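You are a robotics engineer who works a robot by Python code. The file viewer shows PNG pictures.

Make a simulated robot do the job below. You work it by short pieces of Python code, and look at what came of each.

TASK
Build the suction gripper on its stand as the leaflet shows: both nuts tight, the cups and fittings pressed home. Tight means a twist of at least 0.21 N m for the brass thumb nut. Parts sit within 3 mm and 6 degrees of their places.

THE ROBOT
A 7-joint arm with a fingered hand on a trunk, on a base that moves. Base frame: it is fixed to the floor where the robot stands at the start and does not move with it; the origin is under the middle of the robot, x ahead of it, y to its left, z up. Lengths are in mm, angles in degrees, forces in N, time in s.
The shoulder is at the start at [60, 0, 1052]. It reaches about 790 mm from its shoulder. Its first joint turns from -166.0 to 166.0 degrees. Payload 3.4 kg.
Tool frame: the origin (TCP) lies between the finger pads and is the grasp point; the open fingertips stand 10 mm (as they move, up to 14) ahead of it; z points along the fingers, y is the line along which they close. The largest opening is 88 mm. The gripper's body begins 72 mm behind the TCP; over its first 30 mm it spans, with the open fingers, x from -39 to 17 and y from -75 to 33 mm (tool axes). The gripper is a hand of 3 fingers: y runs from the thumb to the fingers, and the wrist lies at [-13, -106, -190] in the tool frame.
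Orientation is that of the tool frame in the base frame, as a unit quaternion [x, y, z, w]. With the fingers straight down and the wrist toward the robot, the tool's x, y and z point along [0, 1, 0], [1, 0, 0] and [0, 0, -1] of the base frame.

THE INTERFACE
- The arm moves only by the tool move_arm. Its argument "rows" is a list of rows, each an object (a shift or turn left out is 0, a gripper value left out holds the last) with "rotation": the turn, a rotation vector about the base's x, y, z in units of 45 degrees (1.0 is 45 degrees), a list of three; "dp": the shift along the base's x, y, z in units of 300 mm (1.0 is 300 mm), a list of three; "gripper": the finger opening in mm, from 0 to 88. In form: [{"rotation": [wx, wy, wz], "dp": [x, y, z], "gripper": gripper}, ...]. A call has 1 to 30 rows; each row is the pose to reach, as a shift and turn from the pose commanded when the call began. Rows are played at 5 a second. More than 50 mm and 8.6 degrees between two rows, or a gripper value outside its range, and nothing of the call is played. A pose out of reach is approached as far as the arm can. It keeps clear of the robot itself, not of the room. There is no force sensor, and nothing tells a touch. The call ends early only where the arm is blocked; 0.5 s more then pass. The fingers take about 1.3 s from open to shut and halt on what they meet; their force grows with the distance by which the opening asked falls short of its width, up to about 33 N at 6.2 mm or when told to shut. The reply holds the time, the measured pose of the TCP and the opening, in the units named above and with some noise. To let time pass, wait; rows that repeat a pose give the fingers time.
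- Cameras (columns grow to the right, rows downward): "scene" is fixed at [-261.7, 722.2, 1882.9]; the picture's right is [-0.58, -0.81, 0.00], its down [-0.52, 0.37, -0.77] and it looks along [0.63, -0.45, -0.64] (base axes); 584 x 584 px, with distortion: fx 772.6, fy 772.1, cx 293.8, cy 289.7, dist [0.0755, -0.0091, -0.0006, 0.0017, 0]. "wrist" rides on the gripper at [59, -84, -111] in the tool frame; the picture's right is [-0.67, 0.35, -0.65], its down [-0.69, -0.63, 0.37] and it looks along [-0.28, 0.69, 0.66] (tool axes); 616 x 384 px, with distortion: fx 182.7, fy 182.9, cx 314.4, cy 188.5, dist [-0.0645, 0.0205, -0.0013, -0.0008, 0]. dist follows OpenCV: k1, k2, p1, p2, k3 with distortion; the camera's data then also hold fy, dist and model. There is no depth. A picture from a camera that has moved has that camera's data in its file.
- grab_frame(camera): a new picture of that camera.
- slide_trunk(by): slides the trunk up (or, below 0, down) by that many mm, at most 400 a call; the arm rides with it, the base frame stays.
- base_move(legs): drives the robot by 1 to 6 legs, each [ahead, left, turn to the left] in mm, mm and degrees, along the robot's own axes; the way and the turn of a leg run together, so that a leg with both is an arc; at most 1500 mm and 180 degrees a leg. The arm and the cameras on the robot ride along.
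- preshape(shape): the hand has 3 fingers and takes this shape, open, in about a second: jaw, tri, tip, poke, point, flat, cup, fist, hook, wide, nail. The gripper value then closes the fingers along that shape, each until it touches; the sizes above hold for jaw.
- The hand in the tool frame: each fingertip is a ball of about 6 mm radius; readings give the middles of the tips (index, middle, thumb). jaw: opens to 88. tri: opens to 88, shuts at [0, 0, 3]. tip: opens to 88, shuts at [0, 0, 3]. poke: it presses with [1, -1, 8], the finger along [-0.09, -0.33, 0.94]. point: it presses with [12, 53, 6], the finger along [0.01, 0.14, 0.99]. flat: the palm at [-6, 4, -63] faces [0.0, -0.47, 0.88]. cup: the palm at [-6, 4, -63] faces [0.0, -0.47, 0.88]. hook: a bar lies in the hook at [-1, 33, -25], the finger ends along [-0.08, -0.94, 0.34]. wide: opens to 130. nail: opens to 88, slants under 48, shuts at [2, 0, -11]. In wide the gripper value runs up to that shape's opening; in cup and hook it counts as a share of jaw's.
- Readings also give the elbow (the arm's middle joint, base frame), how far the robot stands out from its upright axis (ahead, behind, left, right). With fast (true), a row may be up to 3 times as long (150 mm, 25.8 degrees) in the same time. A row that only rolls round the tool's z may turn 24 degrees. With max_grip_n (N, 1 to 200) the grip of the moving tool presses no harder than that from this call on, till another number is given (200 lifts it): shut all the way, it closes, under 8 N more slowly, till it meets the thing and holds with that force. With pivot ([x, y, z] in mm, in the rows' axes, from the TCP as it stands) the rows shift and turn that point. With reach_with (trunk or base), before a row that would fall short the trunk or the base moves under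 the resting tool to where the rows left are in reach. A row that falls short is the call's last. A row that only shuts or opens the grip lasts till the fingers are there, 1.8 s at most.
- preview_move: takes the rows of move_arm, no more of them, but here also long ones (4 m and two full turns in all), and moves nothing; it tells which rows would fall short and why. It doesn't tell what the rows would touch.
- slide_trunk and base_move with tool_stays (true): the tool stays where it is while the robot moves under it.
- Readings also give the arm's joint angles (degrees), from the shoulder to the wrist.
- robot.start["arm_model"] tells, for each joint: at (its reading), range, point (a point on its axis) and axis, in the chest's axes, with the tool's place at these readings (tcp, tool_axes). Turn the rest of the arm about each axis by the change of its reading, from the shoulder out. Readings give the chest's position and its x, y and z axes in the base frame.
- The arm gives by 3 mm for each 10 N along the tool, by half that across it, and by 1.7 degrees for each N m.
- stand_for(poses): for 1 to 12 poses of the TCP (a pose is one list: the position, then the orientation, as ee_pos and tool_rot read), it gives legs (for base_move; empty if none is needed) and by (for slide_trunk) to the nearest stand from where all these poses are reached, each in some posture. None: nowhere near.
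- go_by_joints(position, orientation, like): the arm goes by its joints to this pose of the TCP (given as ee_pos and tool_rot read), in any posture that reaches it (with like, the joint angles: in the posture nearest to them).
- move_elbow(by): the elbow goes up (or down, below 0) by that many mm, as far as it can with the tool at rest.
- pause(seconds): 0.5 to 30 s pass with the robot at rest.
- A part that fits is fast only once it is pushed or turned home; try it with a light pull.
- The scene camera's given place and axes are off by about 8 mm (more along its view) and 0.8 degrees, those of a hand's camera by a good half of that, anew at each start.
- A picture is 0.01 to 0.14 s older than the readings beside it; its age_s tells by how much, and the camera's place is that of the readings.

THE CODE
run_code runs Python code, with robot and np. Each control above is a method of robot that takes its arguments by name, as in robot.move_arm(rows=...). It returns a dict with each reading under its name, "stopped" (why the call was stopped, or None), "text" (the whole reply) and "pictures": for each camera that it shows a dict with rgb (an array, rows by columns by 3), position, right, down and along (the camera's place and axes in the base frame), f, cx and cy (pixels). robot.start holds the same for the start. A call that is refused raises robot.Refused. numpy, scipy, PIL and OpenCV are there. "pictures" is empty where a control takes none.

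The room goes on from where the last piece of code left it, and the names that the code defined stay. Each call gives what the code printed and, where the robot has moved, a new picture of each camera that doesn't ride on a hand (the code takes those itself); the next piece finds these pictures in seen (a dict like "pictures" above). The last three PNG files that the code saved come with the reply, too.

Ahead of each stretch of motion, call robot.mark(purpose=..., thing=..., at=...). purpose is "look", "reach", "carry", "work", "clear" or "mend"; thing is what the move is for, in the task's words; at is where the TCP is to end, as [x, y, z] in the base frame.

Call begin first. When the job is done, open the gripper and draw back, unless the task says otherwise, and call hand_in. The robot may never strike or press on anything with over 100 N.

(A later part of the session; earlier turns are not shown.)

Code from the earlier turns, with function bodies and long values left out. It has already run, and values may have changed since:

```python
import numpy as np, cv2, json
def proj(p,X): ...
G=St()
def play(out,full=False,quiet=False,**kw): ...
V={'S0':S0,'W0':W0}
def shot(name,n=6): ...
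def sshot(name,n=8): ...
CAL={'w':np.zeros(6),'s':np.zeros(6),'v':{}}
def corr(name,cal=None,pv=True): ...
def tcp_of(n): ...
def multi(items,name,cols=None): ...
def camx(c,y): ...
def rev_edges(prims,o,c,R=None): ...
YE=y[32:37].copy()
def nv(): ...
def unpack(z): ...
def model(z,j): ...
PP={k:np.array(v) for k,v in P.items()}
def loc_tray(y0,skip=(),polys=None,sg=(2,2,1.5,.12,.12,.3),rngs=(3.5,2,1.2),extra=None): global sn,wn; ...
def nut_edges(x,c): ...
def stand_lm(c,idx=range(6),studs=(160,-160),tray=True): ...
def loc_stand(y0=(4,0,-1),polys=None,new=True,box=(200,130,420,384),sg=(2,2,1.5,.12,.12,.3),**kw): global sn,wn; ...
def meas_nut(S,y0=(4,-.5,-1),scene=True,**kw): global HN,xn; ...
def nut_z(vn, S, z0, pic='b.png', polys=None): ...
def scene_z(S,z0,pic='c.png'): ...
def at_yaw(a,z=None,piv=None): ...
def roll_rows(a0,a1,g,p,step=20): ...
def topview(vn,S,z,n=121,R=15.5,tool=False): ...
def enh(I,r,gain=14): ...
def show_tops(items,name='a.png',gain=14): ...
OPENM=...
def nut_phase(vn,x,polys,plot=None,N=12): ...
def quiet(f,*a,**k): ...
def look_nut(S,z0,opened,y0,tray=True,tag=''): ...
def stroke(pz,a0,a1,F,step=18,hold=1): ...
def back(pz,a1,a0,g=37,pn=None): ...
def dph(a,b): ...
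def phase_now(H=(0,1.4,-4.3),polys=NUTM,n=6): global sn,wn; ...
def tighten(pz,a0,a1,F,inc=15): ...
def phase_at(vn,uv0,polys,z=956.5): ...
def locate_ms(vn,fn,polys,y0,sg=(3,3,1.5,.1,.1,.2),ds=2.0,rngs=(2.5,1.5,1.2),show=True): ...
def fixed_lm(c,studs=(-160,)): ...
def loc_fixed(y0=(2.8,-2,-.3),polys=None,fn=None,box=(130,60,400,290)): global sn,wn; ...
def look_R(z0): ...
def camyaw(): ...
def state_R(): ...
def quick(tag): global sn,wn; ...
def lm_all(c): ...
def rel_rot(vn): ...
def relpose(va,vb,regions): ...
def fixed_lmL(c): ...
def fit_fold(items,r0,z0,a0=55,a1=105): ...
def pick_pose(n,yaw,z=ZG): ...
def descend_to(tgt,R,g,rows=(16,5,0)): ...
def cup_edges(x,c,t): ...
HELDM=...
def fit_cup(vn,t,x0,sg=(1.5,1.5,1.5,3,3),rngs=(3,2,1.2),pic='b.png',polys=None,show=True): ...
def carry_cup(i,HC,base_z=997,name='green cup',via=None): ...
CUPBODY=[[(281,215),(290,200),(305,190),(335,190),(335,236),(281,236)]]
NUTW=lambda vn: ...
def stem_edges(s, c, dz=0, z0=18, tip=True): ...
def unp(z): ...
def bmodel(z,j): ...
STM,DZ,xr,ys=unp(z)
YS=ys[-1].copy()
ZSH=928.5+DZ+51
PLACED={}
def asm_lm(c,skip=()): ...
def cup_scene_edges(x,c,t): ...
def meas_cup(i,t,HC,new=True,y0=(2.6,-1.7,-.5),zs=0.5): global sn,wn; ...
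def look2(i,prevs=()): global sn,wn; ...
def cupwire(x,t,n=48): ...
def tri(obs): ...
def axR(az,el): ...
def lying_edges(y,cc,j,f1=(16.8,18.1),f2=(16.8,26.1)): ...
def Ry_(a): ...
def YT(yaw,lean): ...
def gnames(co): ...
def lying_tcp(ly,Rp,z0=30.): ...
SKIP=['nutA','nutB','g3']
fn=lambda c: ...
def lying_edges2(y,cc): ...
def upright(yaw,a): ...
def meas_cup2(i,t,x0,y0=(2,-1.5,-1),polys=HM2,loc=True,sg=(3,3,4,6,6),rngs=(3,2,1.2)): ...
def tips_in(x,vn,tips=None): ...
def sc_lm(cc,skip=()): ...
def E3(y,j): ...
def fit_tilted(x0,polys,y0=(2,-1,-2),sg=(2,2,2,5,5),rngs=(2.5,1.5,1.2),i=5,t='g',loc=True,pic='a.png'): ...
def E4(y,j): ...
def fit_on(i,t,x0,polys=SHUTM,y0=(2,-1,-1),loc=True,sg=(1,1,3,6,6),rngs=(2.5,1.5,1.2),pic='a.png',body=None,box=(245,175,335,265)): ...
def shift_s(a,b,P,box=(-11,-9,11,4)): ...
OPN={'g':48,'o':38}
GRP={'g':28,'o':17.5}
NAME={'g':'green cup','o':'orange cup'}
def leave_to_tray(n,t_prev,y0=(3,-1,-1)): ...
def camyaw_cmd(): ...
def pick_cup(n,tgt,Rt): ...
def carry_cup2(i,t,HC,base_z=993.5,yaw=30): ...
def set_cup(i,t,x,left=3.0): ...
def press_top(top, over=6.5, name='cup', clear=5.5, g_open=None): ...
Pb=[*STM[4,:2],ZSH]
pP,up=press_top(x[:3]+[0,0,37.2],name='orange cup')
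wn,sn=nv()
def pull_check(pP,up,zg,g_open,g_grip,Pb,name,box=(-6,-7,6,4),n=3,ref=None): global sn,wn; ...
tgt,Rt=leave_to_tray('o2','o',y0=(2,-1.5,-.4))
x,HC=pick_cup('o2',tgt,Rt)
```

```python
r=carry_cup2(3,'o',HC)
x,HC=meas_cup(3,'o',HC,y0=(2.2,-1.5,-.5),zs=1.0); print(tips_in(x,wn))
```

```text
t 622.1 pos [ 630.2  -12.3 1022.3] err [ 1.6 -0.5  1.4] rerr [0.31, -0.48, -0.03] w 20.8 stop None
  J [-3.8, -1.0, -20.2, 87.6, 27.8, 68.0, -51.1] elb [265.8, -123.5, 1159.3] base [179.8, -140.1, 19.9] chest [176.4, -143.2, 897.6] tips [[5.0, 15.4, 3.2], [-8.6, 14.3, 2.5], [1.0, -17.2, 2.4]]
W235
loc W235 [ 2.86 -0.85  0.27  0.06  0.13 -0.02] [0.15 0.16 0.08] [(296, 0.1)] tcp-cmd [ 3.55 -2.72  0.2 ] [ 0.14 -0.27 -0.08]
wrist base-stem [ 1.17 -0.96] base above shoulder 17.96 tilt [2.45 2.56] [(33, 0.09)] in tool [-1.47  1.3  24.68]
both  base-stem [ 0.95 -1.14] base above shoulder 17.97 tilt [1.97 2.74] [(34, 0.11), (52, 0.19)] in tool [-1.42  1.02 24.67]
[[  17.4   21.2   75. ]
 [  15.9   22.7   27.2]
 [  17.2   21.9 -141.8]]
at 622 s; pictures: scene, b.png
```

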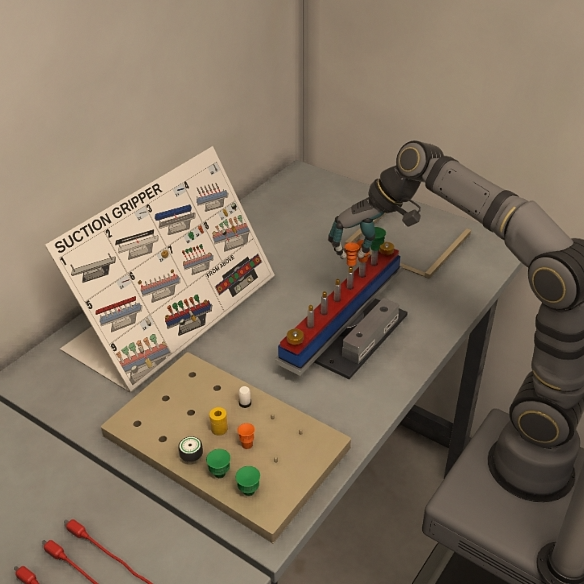

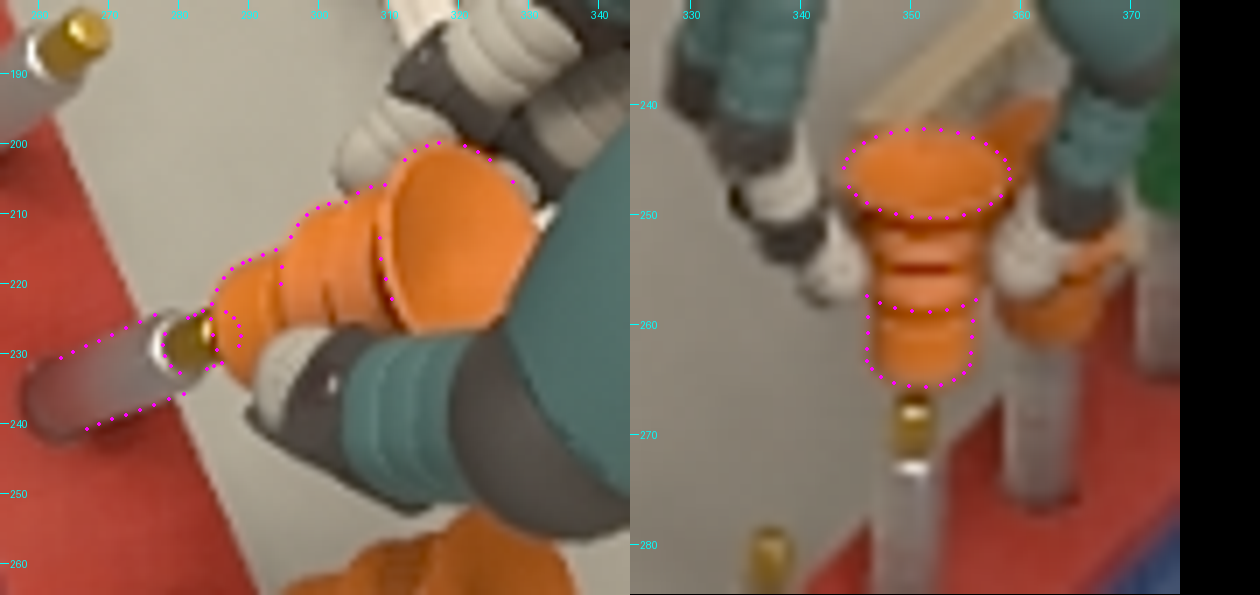

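```python
def approach(i,t,x,HC,h=12.5,typ=(1.6,-1.9,-1.8),k=.6):
    cur=tcp_of(wn)[0]-G.p; d=np.r_[STM[i,:2]-x[:2],ZSH+h-x[2]]+k*(cur-np.array(typ)); p=G.p+d
    play([(G.p+d*[.8,.8,.55],G.R,GRP[t]),(p,G.R,GRP[t]),(p,G.R,GRP[t])],full=True)
    return meas_cup(i,t,HC,y0=(2.4,-1.2,-.3),zs=1.0)
x,HC=approach(3,'o',x,HC)
```

```text
t 622.9 pos [ 628.8  -11.5 1015.9] err [-0.  -0.3 -0.7] rerr [0.1, -0.4, -0.14] w 20.8 stop None
  J [-4.0, -1.5, -19.9, 89.1, 27.6, 66.9, -51.1] elb [263.6, -123.9, 1157.0] base [179.8, -140.1, 19.9] chest [176.4, -143.2, 897.6] tips [[5.0, 15.4, 3.2], [-8.6, 14.3, 2.5], [1.0, -17.2, 2.4]]
W236
loc W236 [ 3.54 -0.88 -0.26 -0.05  0.18 -0.01] [0.14 0.16 0.08] [(298, 0.1)] tcp-cmd [ 1.93 -1.34 -1.17] [ 0.05 -0.24 -0.06]
wrist base-stem [-1.24  1.09] base above shoulder 13.37 tilt [3.52 2.56] [(40, 0.25)] in tool [-0.67  0.71 23.63]
both  base-stem [-0.58  0.94] base above shoulder 12.52 tilt [1.92 2.43] [(38, 0.09), (53, 0.17)] in tool [-1.27  1.02 24.48]
at 623 s; pictures: scene, b.png
```

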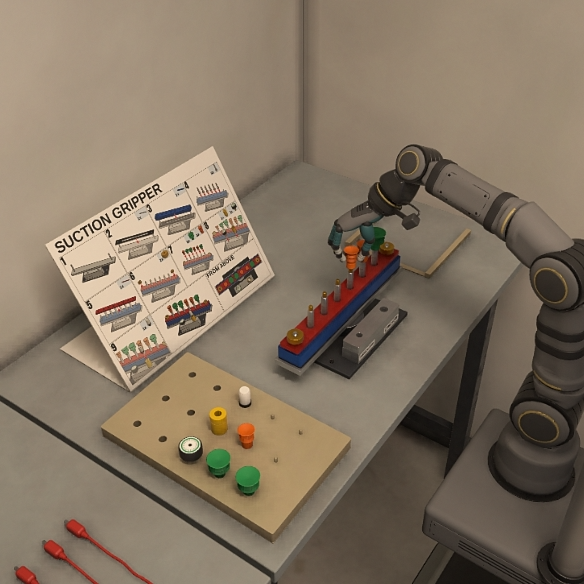

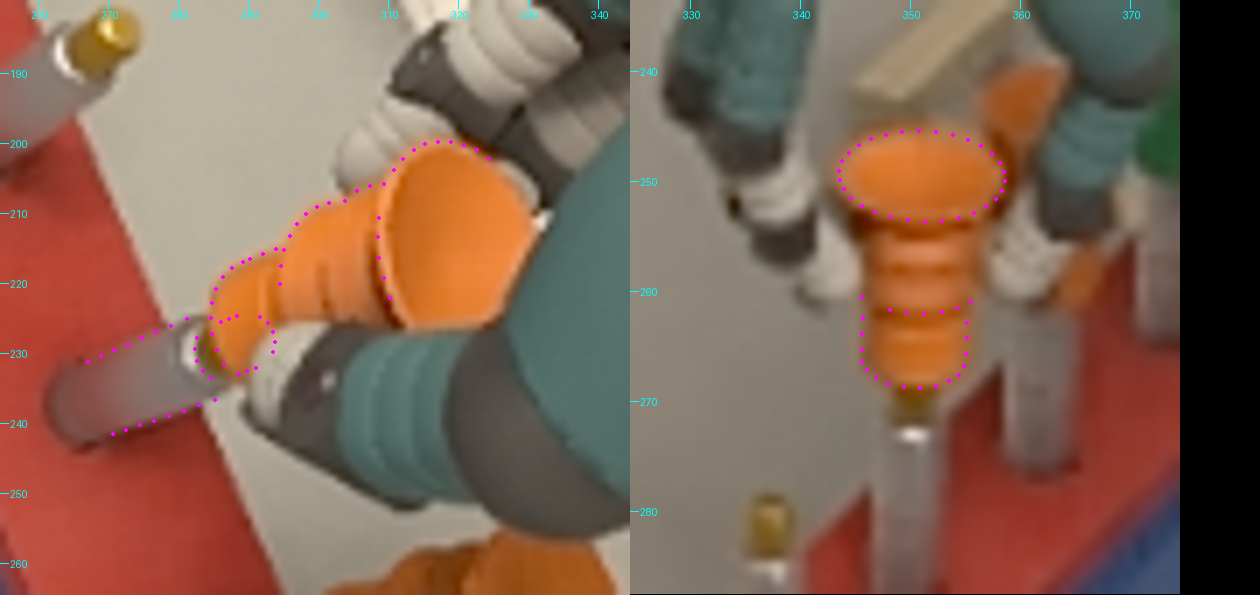

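```python
def set_cup(i,t,x,left=3.0,typ=(1.6,-1.9),k=.6):
    g=GRP[t]; R=G.R.copy(); d=x[2]-ZSH-left; cur=(tcp_of(wn)[0]-G.p)[:2]; p=G.p+np.r_[STM[i,:2]-x[:2]+k*(cur-np.array(typ)),0]
    hs=[h for h in(d-11,d-8,d-5.5,d-2.5,d,d) if h>0.5]
    r=play([(p-[0,0,h],R,g) for h in hs]+[(p-[0,0,d],R,OPN[t])],full=True)
    global sn
    w2,s2=nv(); globals()['wn']=w2; sn=s2; shot(w2); sshot(s2); print(w2)
    return fit_on(i,t,[*STM[i,:2],980,0,0],polys=OPENM,body=CUPBODY+[[(280,255),(360,245),(360,320),(280,320)]],box=(255,175,345,265))
x=set_cup(3,'o',x)
```

```text
t 625.1 pos [ 628.9  -13.1 1005.9] err [-0.7 -1.3 -1.2] rerr [0.1, -0.4, -0.14] w 36.2 stop None
  J [-3.9, -1.8, -19.9, 91.5, 28.0, 65.1, -52.3] elb [261.3, -123.1, 1158.5] base [179.8, -140.1, 19.9] chest [176.4, -143.2, 897.6] tips [[6.0, 24.9, 3.7], [-8.9, 24.5, 3.6], [0.6, -25.7, 1.2]]
W237
loc W237 [ 2.5  -0.58 -0.1  -0.05  0.23  0.03] [0.15 0.15 0.08] [(279, 0.1)] tcp-cmd [ 1.44 -1.77 -2.74] [ 0.09 -0.26 -0.07]
base-stem [ 0.82 -0.08] above shoulder 1.07 tilt [ 0.14 -0.71] sd [0.14 0.14 0.13 0.27 0.22] [(41, 0.14), (47, 0.16)] 
 top in tool [ -1.91   1.51 -12.35]
at 625 s; pictures: scene, a.png
```

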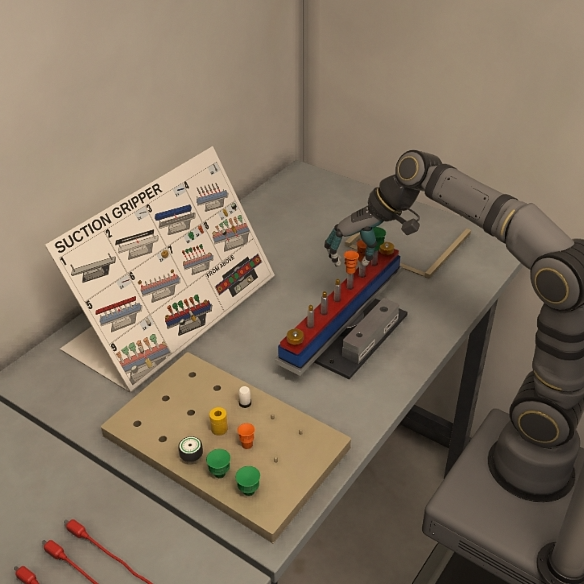

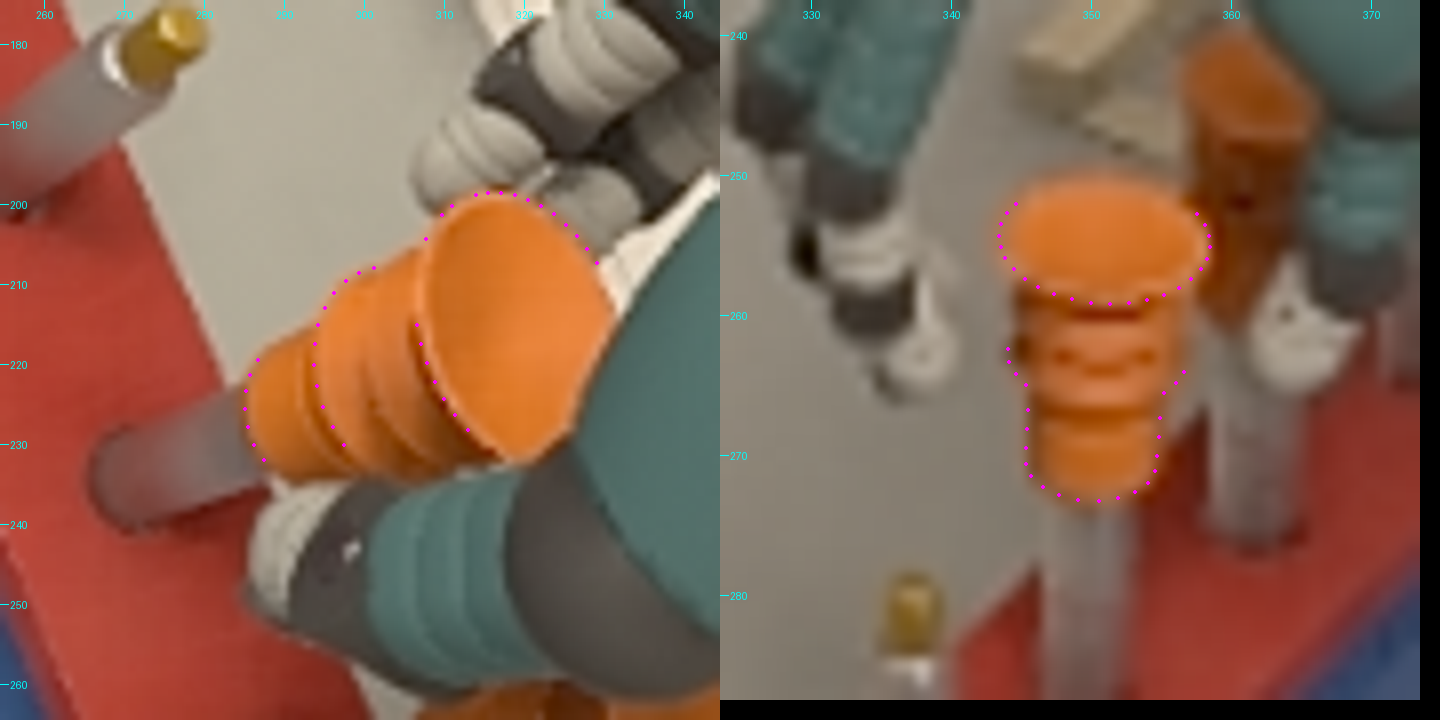

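```python
def home_cup(i,t,x,over=7.0):
    global wn,sn
    PLACED[i]=t; SB=sn; Pb=[*STM[i,:2],ZSH]
    pP,up=press_top(x[:3]+[0,0,37.2],over=over,name=NAME[t])
    wn,sn=nv(); shot(wn,1); sshot(sn); print(wn,'press shift',shift_s(SB,sn,Pb,box=(-6,-7,6,4)))
    pull_check(pP,up,1004.2,OPN[t],GRP[t],Pb,NAME[t])
home_cup(3,'o',x)
```

```text
t 629.3 pos [ 628.7  -13.2 1026.3] err [-1.3 -1.4  5. ] rerr [0.5, -0.3, -0.14] w 0.0 stop None
  J [-3.6, -1.0, -20.0, 87.2, 28.1, 68.6, -50.8] elb [262.9, -123.5, 1159.3] base [179.8, -140.1, 19.9] chest [176.0, -142.6, 897.0] tips [[4.5, 2.3, 3.3], [-9.8, 1.1, 2.8], [-1.7, -1.3, 2.2]]
W238 press shift [ 0.   0.6 -1.4]
t 632.8 pos [ 631.   -11.2 1003.9] err [ 1.   0.6 -0.3] rerr [0.47, -0.05, -0.14] w 18.6 stop None
  J [-3.6, -1.5, -19.8, 91.6, 28.4, 65.1, -52.4] elb [260.4, -122.9, 1159.0] base [179.8, -140.1, 19.9] chest [175.0, -143.8, 898.0] tips [[4.8, 15.5, 4.5], [-7.8, 15.9, 3.1], [-0.2, -17.3, 2.8]]
t 633.7 pos [ 627.7  -11.2 1008.5] err [-2.3  0.6 -1.7] rerr [0.47, -0.05, -0.14] w 18.5 stop None
  J [-3.6, -1.5, -19.7, 90.7, 28.2, 65.9, -51.9] elb [264.2, -121.9, 1161.8] base [179.8, -140.1, 19.9] chest [175.0, -143.7, 898.0] tips [[5.3, 14.7, 3.7], [-7.8, 15.9, 3.1], [-0.2, -17.3, 2.8]]
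W239 hand rose 4.6 part shift [-0. -0.  0.]
at 634 s; pictures: scene, a.png
```

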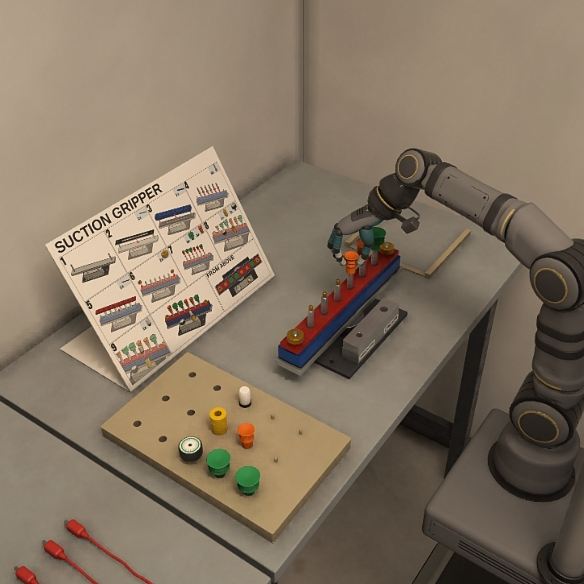

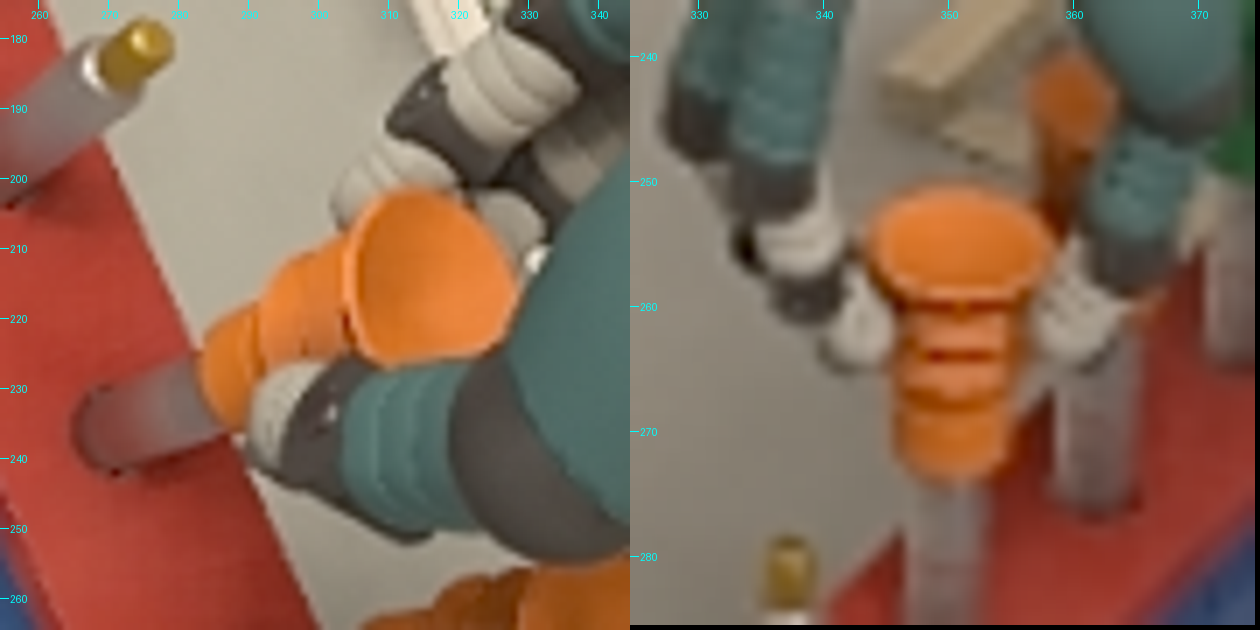

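```python
GRP['g']=27; OFFT=np.array([1.2,-2.2,-2.4])
tgt,Rt=leave_to_tray('g1','o',y0=(2.4,-1.8,-.8))
print('tcp-target',tcp_of(wn)[0]-tgt)
```

```text
t 639.7 pos [387.6 370.2 931.6] err [ 0.1 -1.5 -0.4] rerr [0.09, -0.13, -0.18] w 47.0 stop None
  J [-36.2, 14.7, 18.7, 86.1, -9.6, 42.9, 7.8] elb [279.2, -35.4, 1145.2] base [179.8, -140.1, 19.9] chest [176.7, -143.1, 898.2] tips [[5.5, 28.8, 3.9], [-9.9, 29.9, 2.8], [-1.0, -29.9, 2.4]]
W240
loc W240 [ 2.23 -0.33  0.19 -0.01 -0.04  0.1 ] [0.28 0.42 0.31 0.1  0.09 0.09] [(60, 0.1)] tcp-cmd [ 0.22 -2.08 -2.14] [ 0.18 -0.27 -0.06]
tcp-target [-1.   0.1 32.3]
at 640 s; pictures: scene, a.png
```

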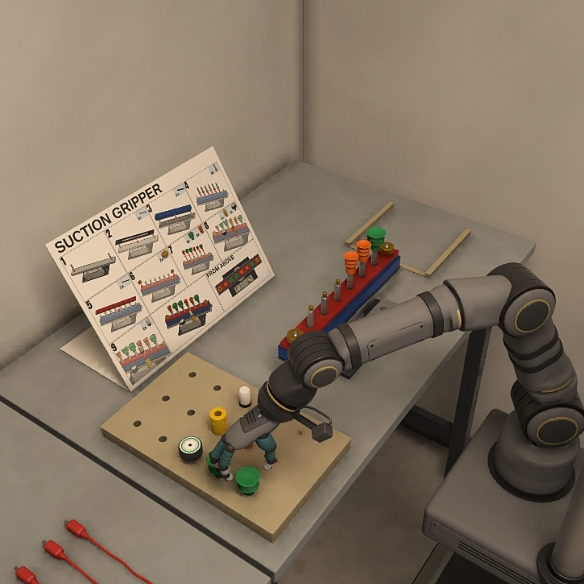

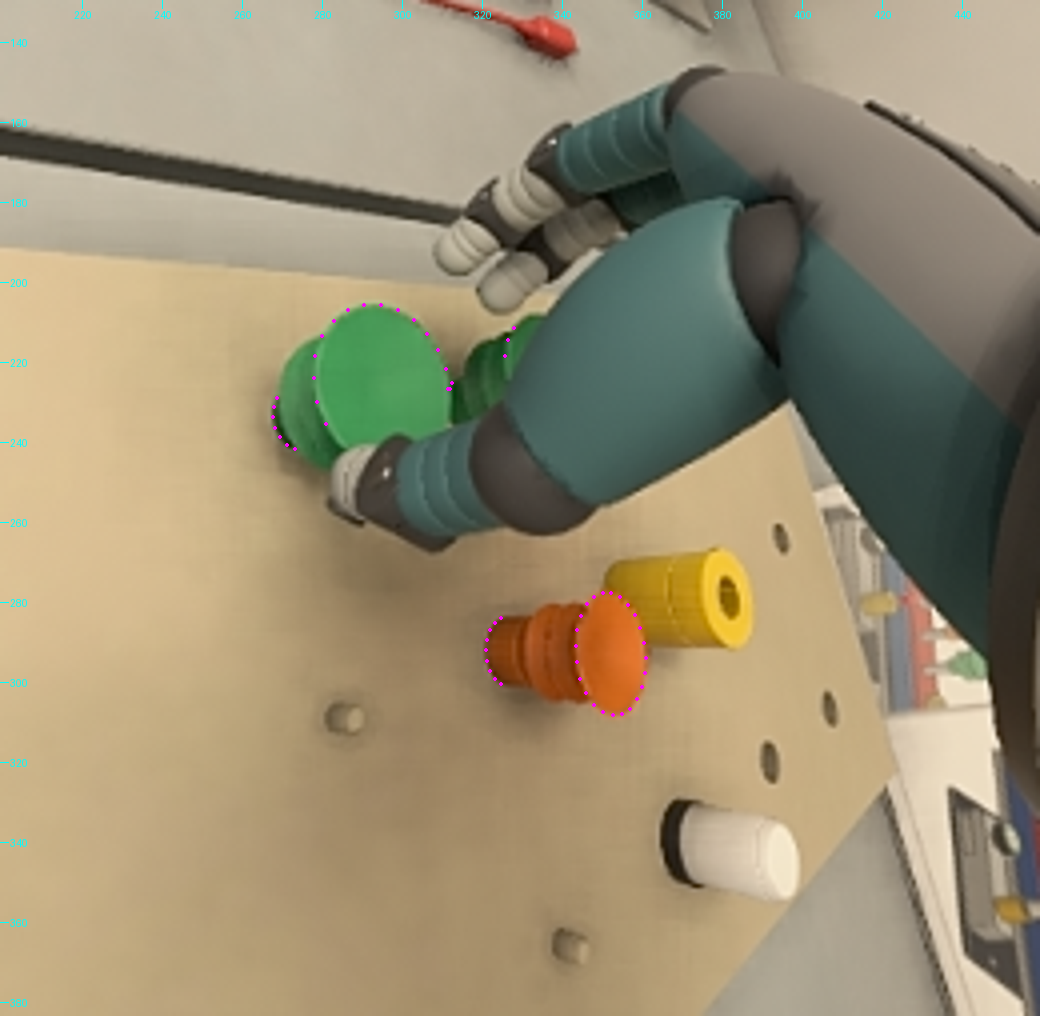

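```python
print(YE)
def ye_edges(c): return rev_edges([('circ',13.75,0,24),('circ',6.14,0,12),('cyl',13.75,-30,-4,5)],YE[:3],c)
def pick_cup(n,tgt,Rt,typ=(1.0,-2.3,-2.4),k=.5):
    t=n[0]; cur=tcp_of(wn)[0]-G.p
    p=descend_to(tgt+k*(cur-np.array(typ)),Rt,OPN[t],rows=(20,7,1,0))
    r=play([(p,Rt,GRP[t]),(p,Rt,GRP[t])],full=True,max_grip_n=4)
    SKIP.append(n)
    loc_tray(CAL['v'][wn][:3],SKIP,polys=list(HELDM)+CUPBODY,extra=ye_edges,sg=(1.2,1.2,1,.1,.1,.15))
    x,HC=fit_cup(wn,t,[*PP[n],872.1,0,0],sg=(1,1,.5,2,2))
    print(tips_in(x,wn)); return x,HC
x,HC=pick_cup('g1',tgt,Rt)
```

```text
[525.1 344.6 910.5  13.8   6.1]
t 643.1 pos [388.4 370.2 899.7] err [ 0.3 -1.5 -0.2] rerr [0.09, -0.13, -0.18] w 27.8 stop None
  J [-36.3, 15.6, 18.2, 90.8, -10.5, 37.4, 8.7] elb [280.9, -33.5, 1142.3] base [179.8, -140.1, 19.9] chest [176.7, -143.1, 898.2] tips [[5.5, 18.3, 2.5], [-9.6, 18.9, 4.1], [0.2, -22.7, 2.9]]
W241
loc W241 [ 2.33 -0.46 -1.31 -0.    0.02 -0.01] [0.29 0.32 0.35 0.09 0.07 0.08] [(78, 0.13)] tcp-cmd [ 0.98 -2.05 -1.48] [ 0.23 -0.19 -0.16]
cup [390.28 370.35 872.35   1.23   1.97] [0.23 0.25 0.37 0.35 0.18] [(39, 0.12)] base in tool [-0.89  0.92 26.05] axis in tool [-2.37 -0.19]
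[[  20.3   23.2   90.1]
 [  21.3   22.2   47.3]
 [  22.    23.2 -114.8]]
at 643 s; pictures: scene, a.png, b.png
```

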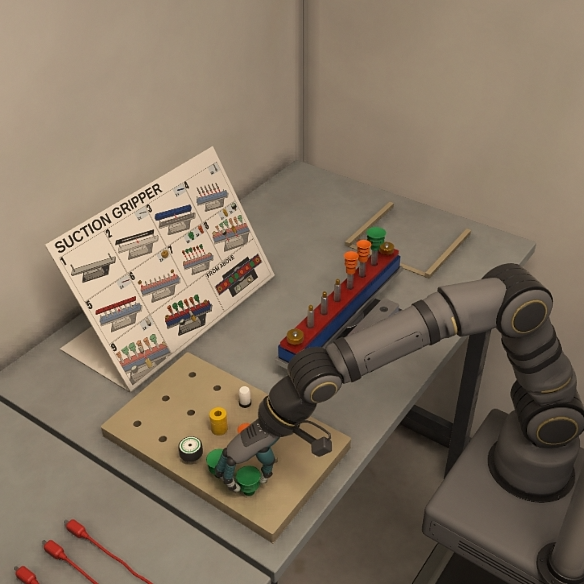

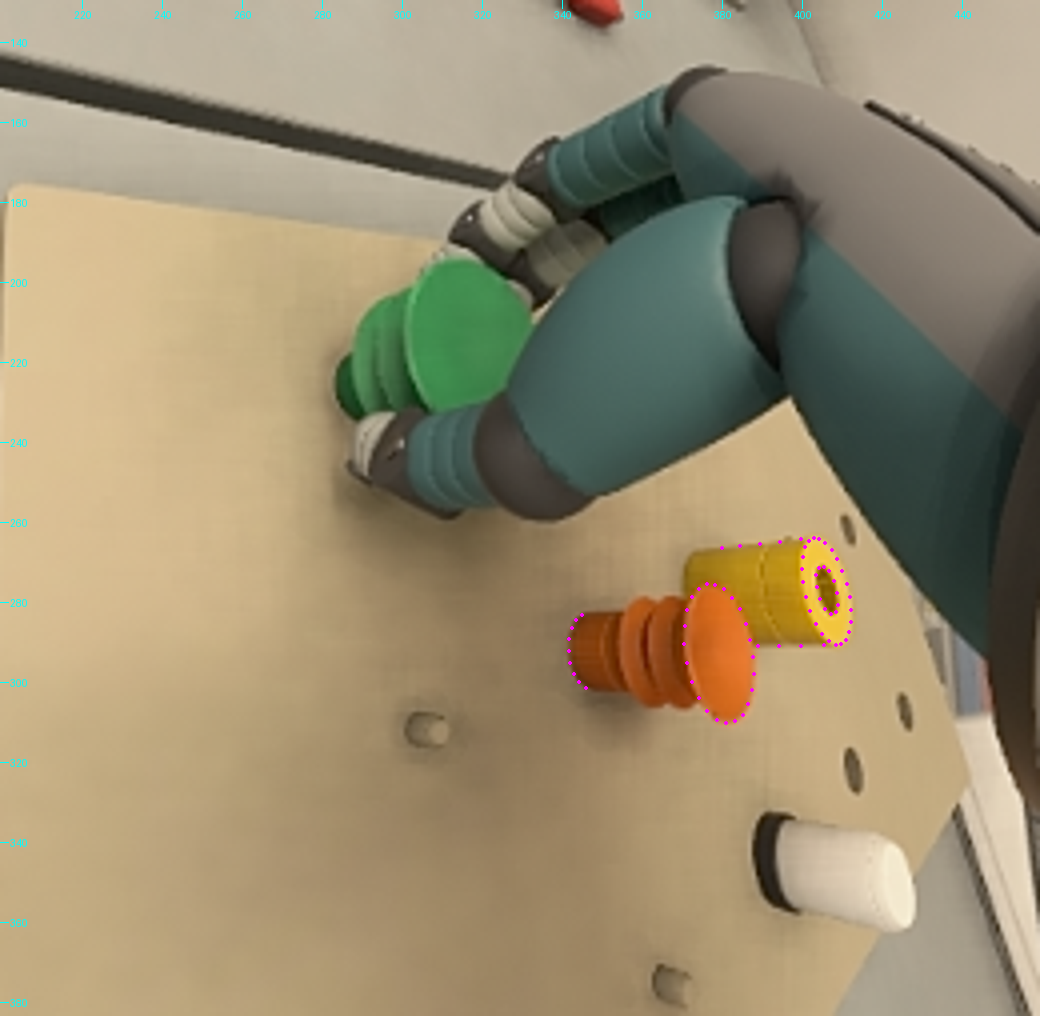

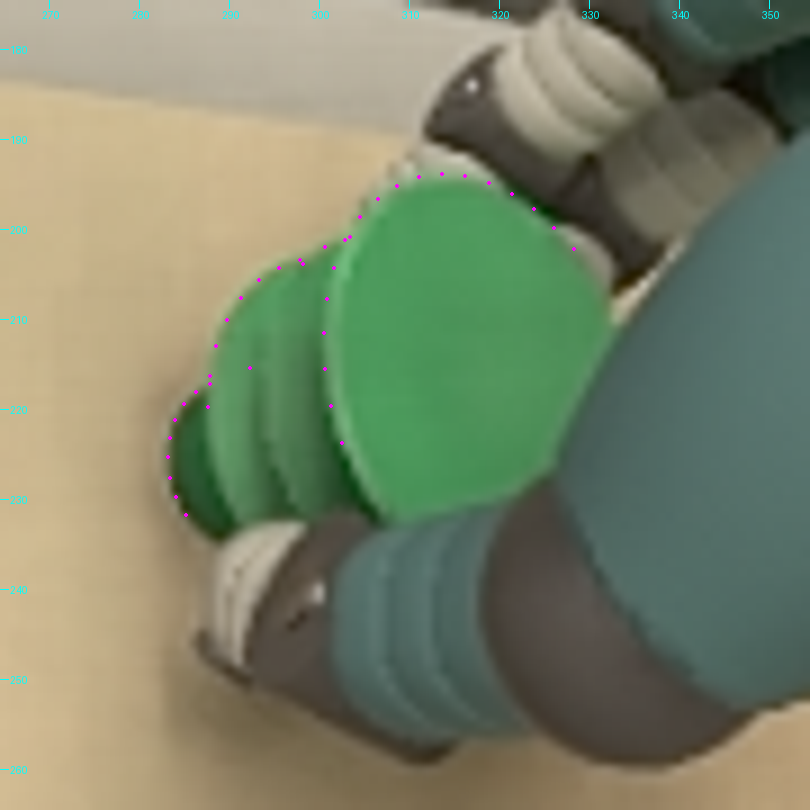

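```python
OFFS=np.array([1.7,-1.8,-1.6])
r=carry_cup2(2,'g',HC,base_z=993)
x,HC=meas_cup(2,'g',HC,y0=(2.6,-1.0,-.3),zs=1.0); print(tips_in(x,wn))
```

```text
t 647.6 pos [ 613.    29.5 1020.3] err [-1.4 -1.3 -0.4] rerr [0.07, -0.15, -0.14] w 28.5 stop None
  J [-5.5, -3.6, -13.7, 90.5, 23.5, 64.3, -43.0] elb [253.7, -125.9, 1159.0] base [179.8, -140.1, 19.9] chest [176.9, -143.6, 898.2] tips [[5.2, 19.4, 3.5], [-10.9, 19.3, 3.1], [-0.5, -23.1, 1.8]]
W242
loc W242 [ 2.36 -1.32 -0.98 -0.04  0.15 -0.12] [0.15 0.19 0.09] [(264, 0.1)] tcp-cmd [ 0.37 -2.27 -1.13] [ 0.03 -0.06 -0.19]
wrist base-stem [-0.55 -1.69] base above shoulder 15.49 tilt [-0.07 -0.11] [(36, 0.11)] in tool [-2.25  0.47 25.56]
both  base-stem [-0.99 -2.02] base above shoulder 15.97 tilt [-0.34 -0.04] [(36, 0.11), (51, 0.1)] in tool [-2.13 -0.06 25.08]
[[  22.1   21.7   68.1]
 [  22.8   22.1   26. ]
 [  21.6   23.2 -133.6]]
at 648 s; pictures: scene, b.png
```

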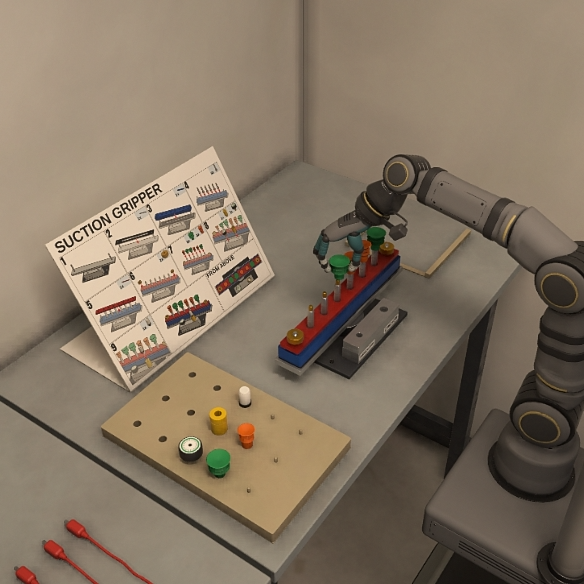

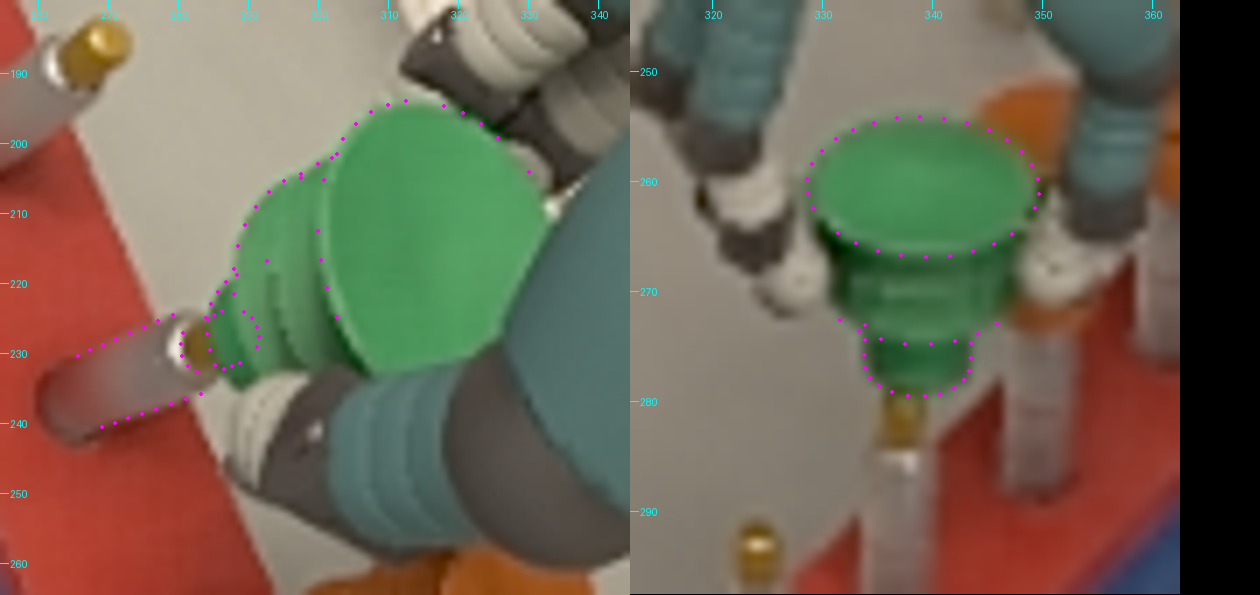

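```python
x,HC=approach(2,'g',x,HC,h=12.3,typ=(1.3,-1.9,-1.7))
```

```text
t 648.7 pos [ 613.9   30.7 1018.1] err [-0.9 -1.9  0.8] rerr [0.11, -0.04, -0.14] w 28.5 stop None
  J [-5.7, -3.4, -13.5, 91.0, 23.5, 63.5, -42.9] elb [254.3, -121.8, 1160.9] base [179.8, -140.1, 19.9] chest [176.9, -143.6, 898.2] tips [[5.2, 19.4, 3.5], [-10.9, 19.3, 3.1], [-0.5, -23.1, 1.8]]
W243
loc W243 [ 3.04 -0.63  0.16 -0.07  0.07  0.01] [0.15 0.18 0.09] [(261, 0.1)] tcp-cmd [ 1.01 -1.34 -1.34] [ 0.08 -0.06 -0.17]
wrist base-stem [0.36 0.95] base above shoulder 12.17 tilt [-0.12 -0.17] [(35, 0.11)] in tool [-2.21  0.29 25.33]
both  base-stem [0.16 0.81] base above shoulder 12.29 tilt [-0.21 -0.05] [(37, 0.1), (52, 0.2)] in tool [-2.14  0.05 25.22]
at 649 s; pictures: scene, b.png
```

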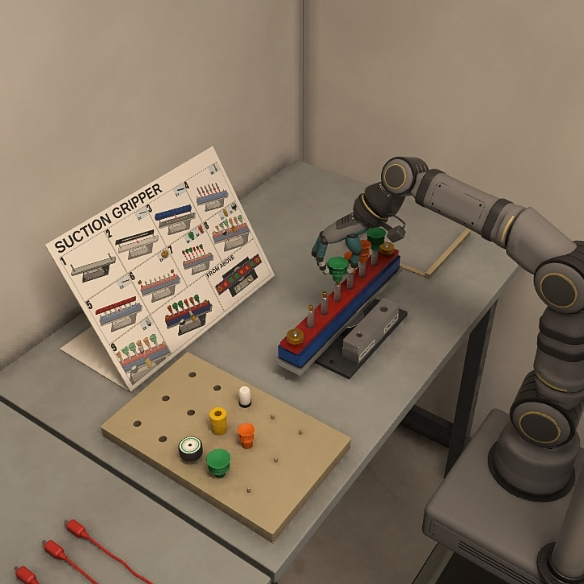

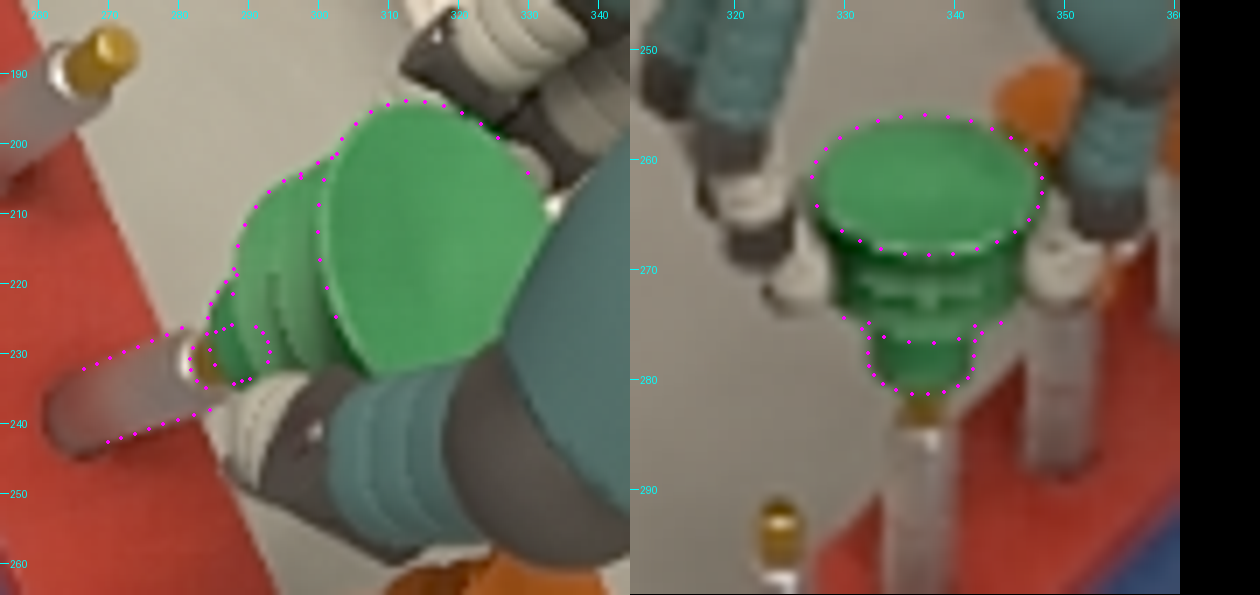

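```python
x=set_cup(2,'g',x,typ=(1.2,-1.8))
```

```text
t 651.0 pos [ 613.6   30.4 1007. ] err [-1.  -1.7 -1. ] rerr [0.07, -0.15, -0.14] w 46.4 stop None
  J [-5.7, -3.9, -13.5, 93.3, 23.8, 61.8, -43.8] elb [250.6, -122.3, 1161.3] base [179.8, -140.1, 19.9] chest [176.9, -143.6, 898.2] tips [[4.6, 29.9, 3.4], [-10.9, 29.9, 2.8], [0.2, -29.6, 2.7]]
W244
loc W244 [ 2.45 -2.11 -0.18 -0.06  0.12 -0.03] [0.14 0.19 0.09] [(249, 0.1)] tcp-cmd [ 0.4  -1.58 -1.91] [ 0.05 -0.06 -0.18]
base-stem [ 0.41 -0.08] above shoulder 0.77 tilt [0.26 0.19] sd [0.13 0.14 0.14 0.27 0.18] [(39, 0.13), (45, 0.19)] 
 top in tool [ -3.29   0.7  -10.31]
at 651 s; pictures: scene, a.png
```

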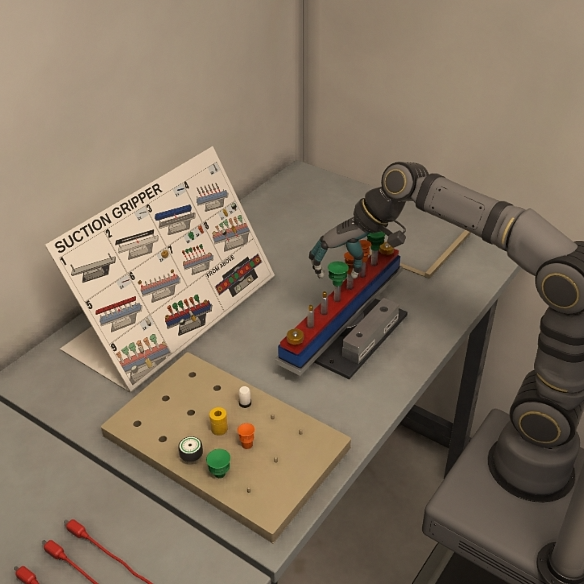

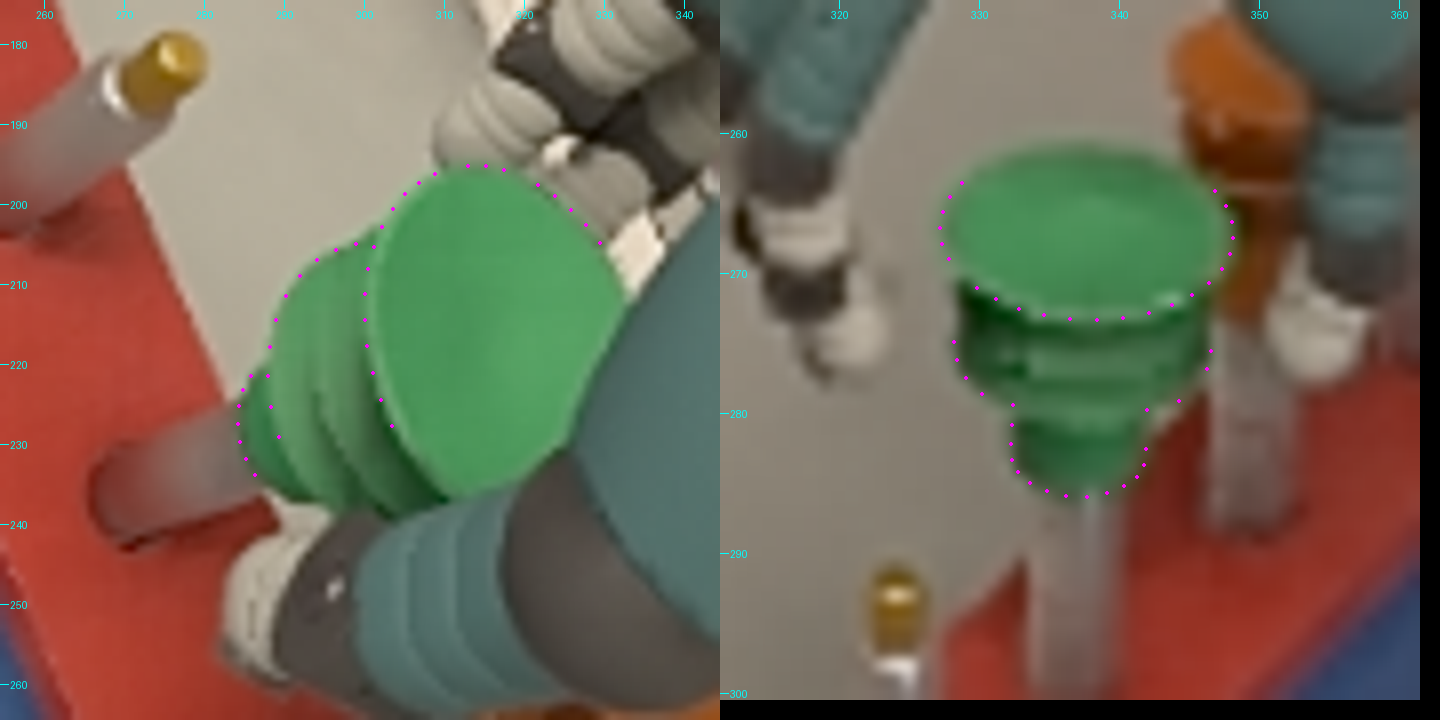

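```python
home_cup(2,'g',x)
```

```text
t 654.9 pos [ 612.6   29.6 1025.5] err [-2.3 -1.1  5.3] rerr [0.31, -0.48, -0.14] w 0.0 stop None
  J [-5.4, -3.3, -13.7, 89.6, 23.6, 64.7, -42.8] elb [253.6, -122.9, 1163.0] base [179.8, -140.1, 19.9] chest [174.9, -142.8, 897.8] tips [[4.5, 2.1, 2.0], [-8.7, -0.3, 2.4], [-0.7, -0.7, 1.3]]
W245 press shift [-0.4  0.7 -1.6]
t 658.5 pos [ 613.9   29.6 1004.5] err [-1.  -1.1  0.3] rerr [-0.04, -0.11, -0.25] w 31.5 stop None
  J [-5.4, -4.0, -13.5, 94.1, 24.0, 61.3, -44.3] elb [249.4, -122.9, 1158.5] base [179.8, -140.1, 19.9] chest [176.6, -142.9, 897.4] tips [[5.1, 20.9, 3.0], [-8.2, 20.8, 4.1], [0.4, -22.5, 1.8]]
t 659.5 pos [ 614.2   30.8 1010.9] err [-0.7  0.1  0.7] rerr [-0.04, -0.11, -0.25] w 30.9 stop None
  J [-5.4, -3.7, -13.5, 92.7, 23.9, 62.3, -43.9] elb [249.7, -123.7, 1157.8] base [179.8, -140.1, 19.9] chest [176.6, -142.9, 897.4] tips [[5.8, 19.8, 2.8], [-9.5, 19.8, 2.3], [0.4, -22.5, 1.8]]
W246 hand rose 6.4 part shift [ 0.3 -0.   0.1]
at 660 s; pictures: scene, a.png
```

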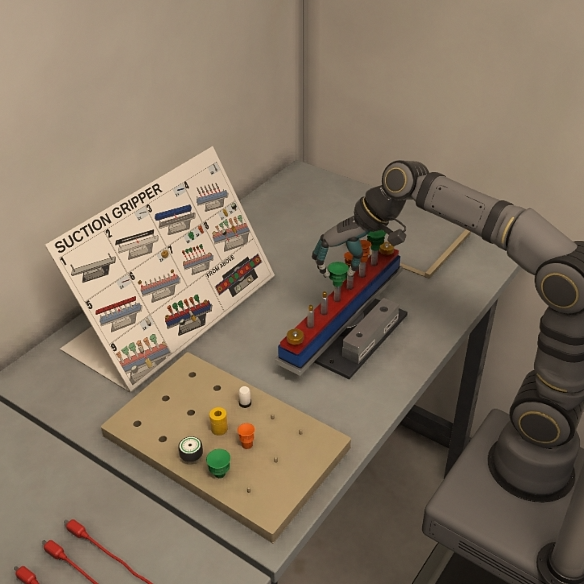

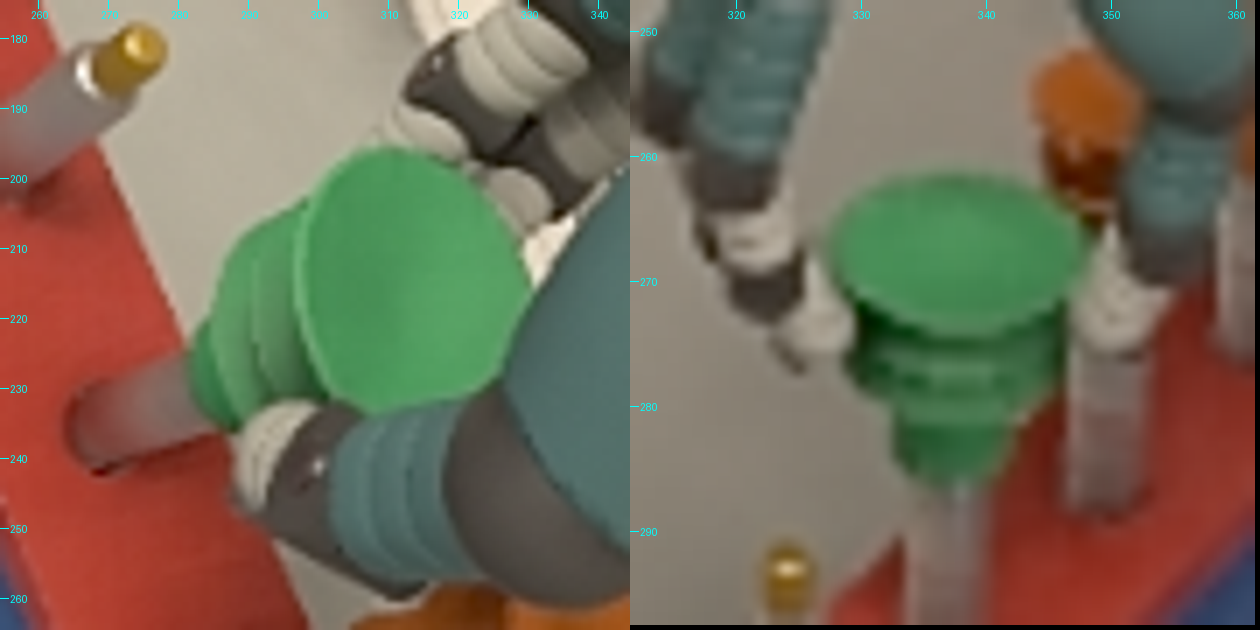

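```python
_lt=loc_tray
def loc_tray2(y0,skip=(),polys=None,sg=(1.5,1.5,1.2,.1,.1,.2),rngs=(3.5,2,1.2),extra=None): return _lt(y0,skip,polys,sg,rngs,extra or ye_edges)
loc_tray=loc_tray2
tgt,Rt=leave_to_tray('g2','g',y0=(2.4,-1.2,-.8))
print('tcp-target',tcp_of(wn)[0]-tgt)
```

```text
t 665.5 pos [440.7 391.3 930.4] err [-1.7 -0.6 -1.6] rerr [0.36, 0.05, -0.29] w 47.1 stop None
  J [-34.2, 24.2, 16.3, 73.3, -6.5, 46.2, 0.3] elb [305.2, -7.4, 1122.3] base [179.8, -140.1, 19.9] chest [176.5, -142.5, 897.4] tips [[4.4, 30.2, 3.6], [-9.0, 29.6, 3.2], [0.2, -31.0, 1.3]]
W247
loc W247 [ 1.67 -0.44 -1.19  0.01 -0.03 -0.02] [0.19 0.29 0.22 0.08 0.07 0.06] [(103, 0.19)] tcp-cmd [ 0.22 -0.79 -2.89] [ 0.33  0.02 -0.29]
tcp-target [-1.   1.4 31.5]
at 665 s; pictures: scene, a.png
```

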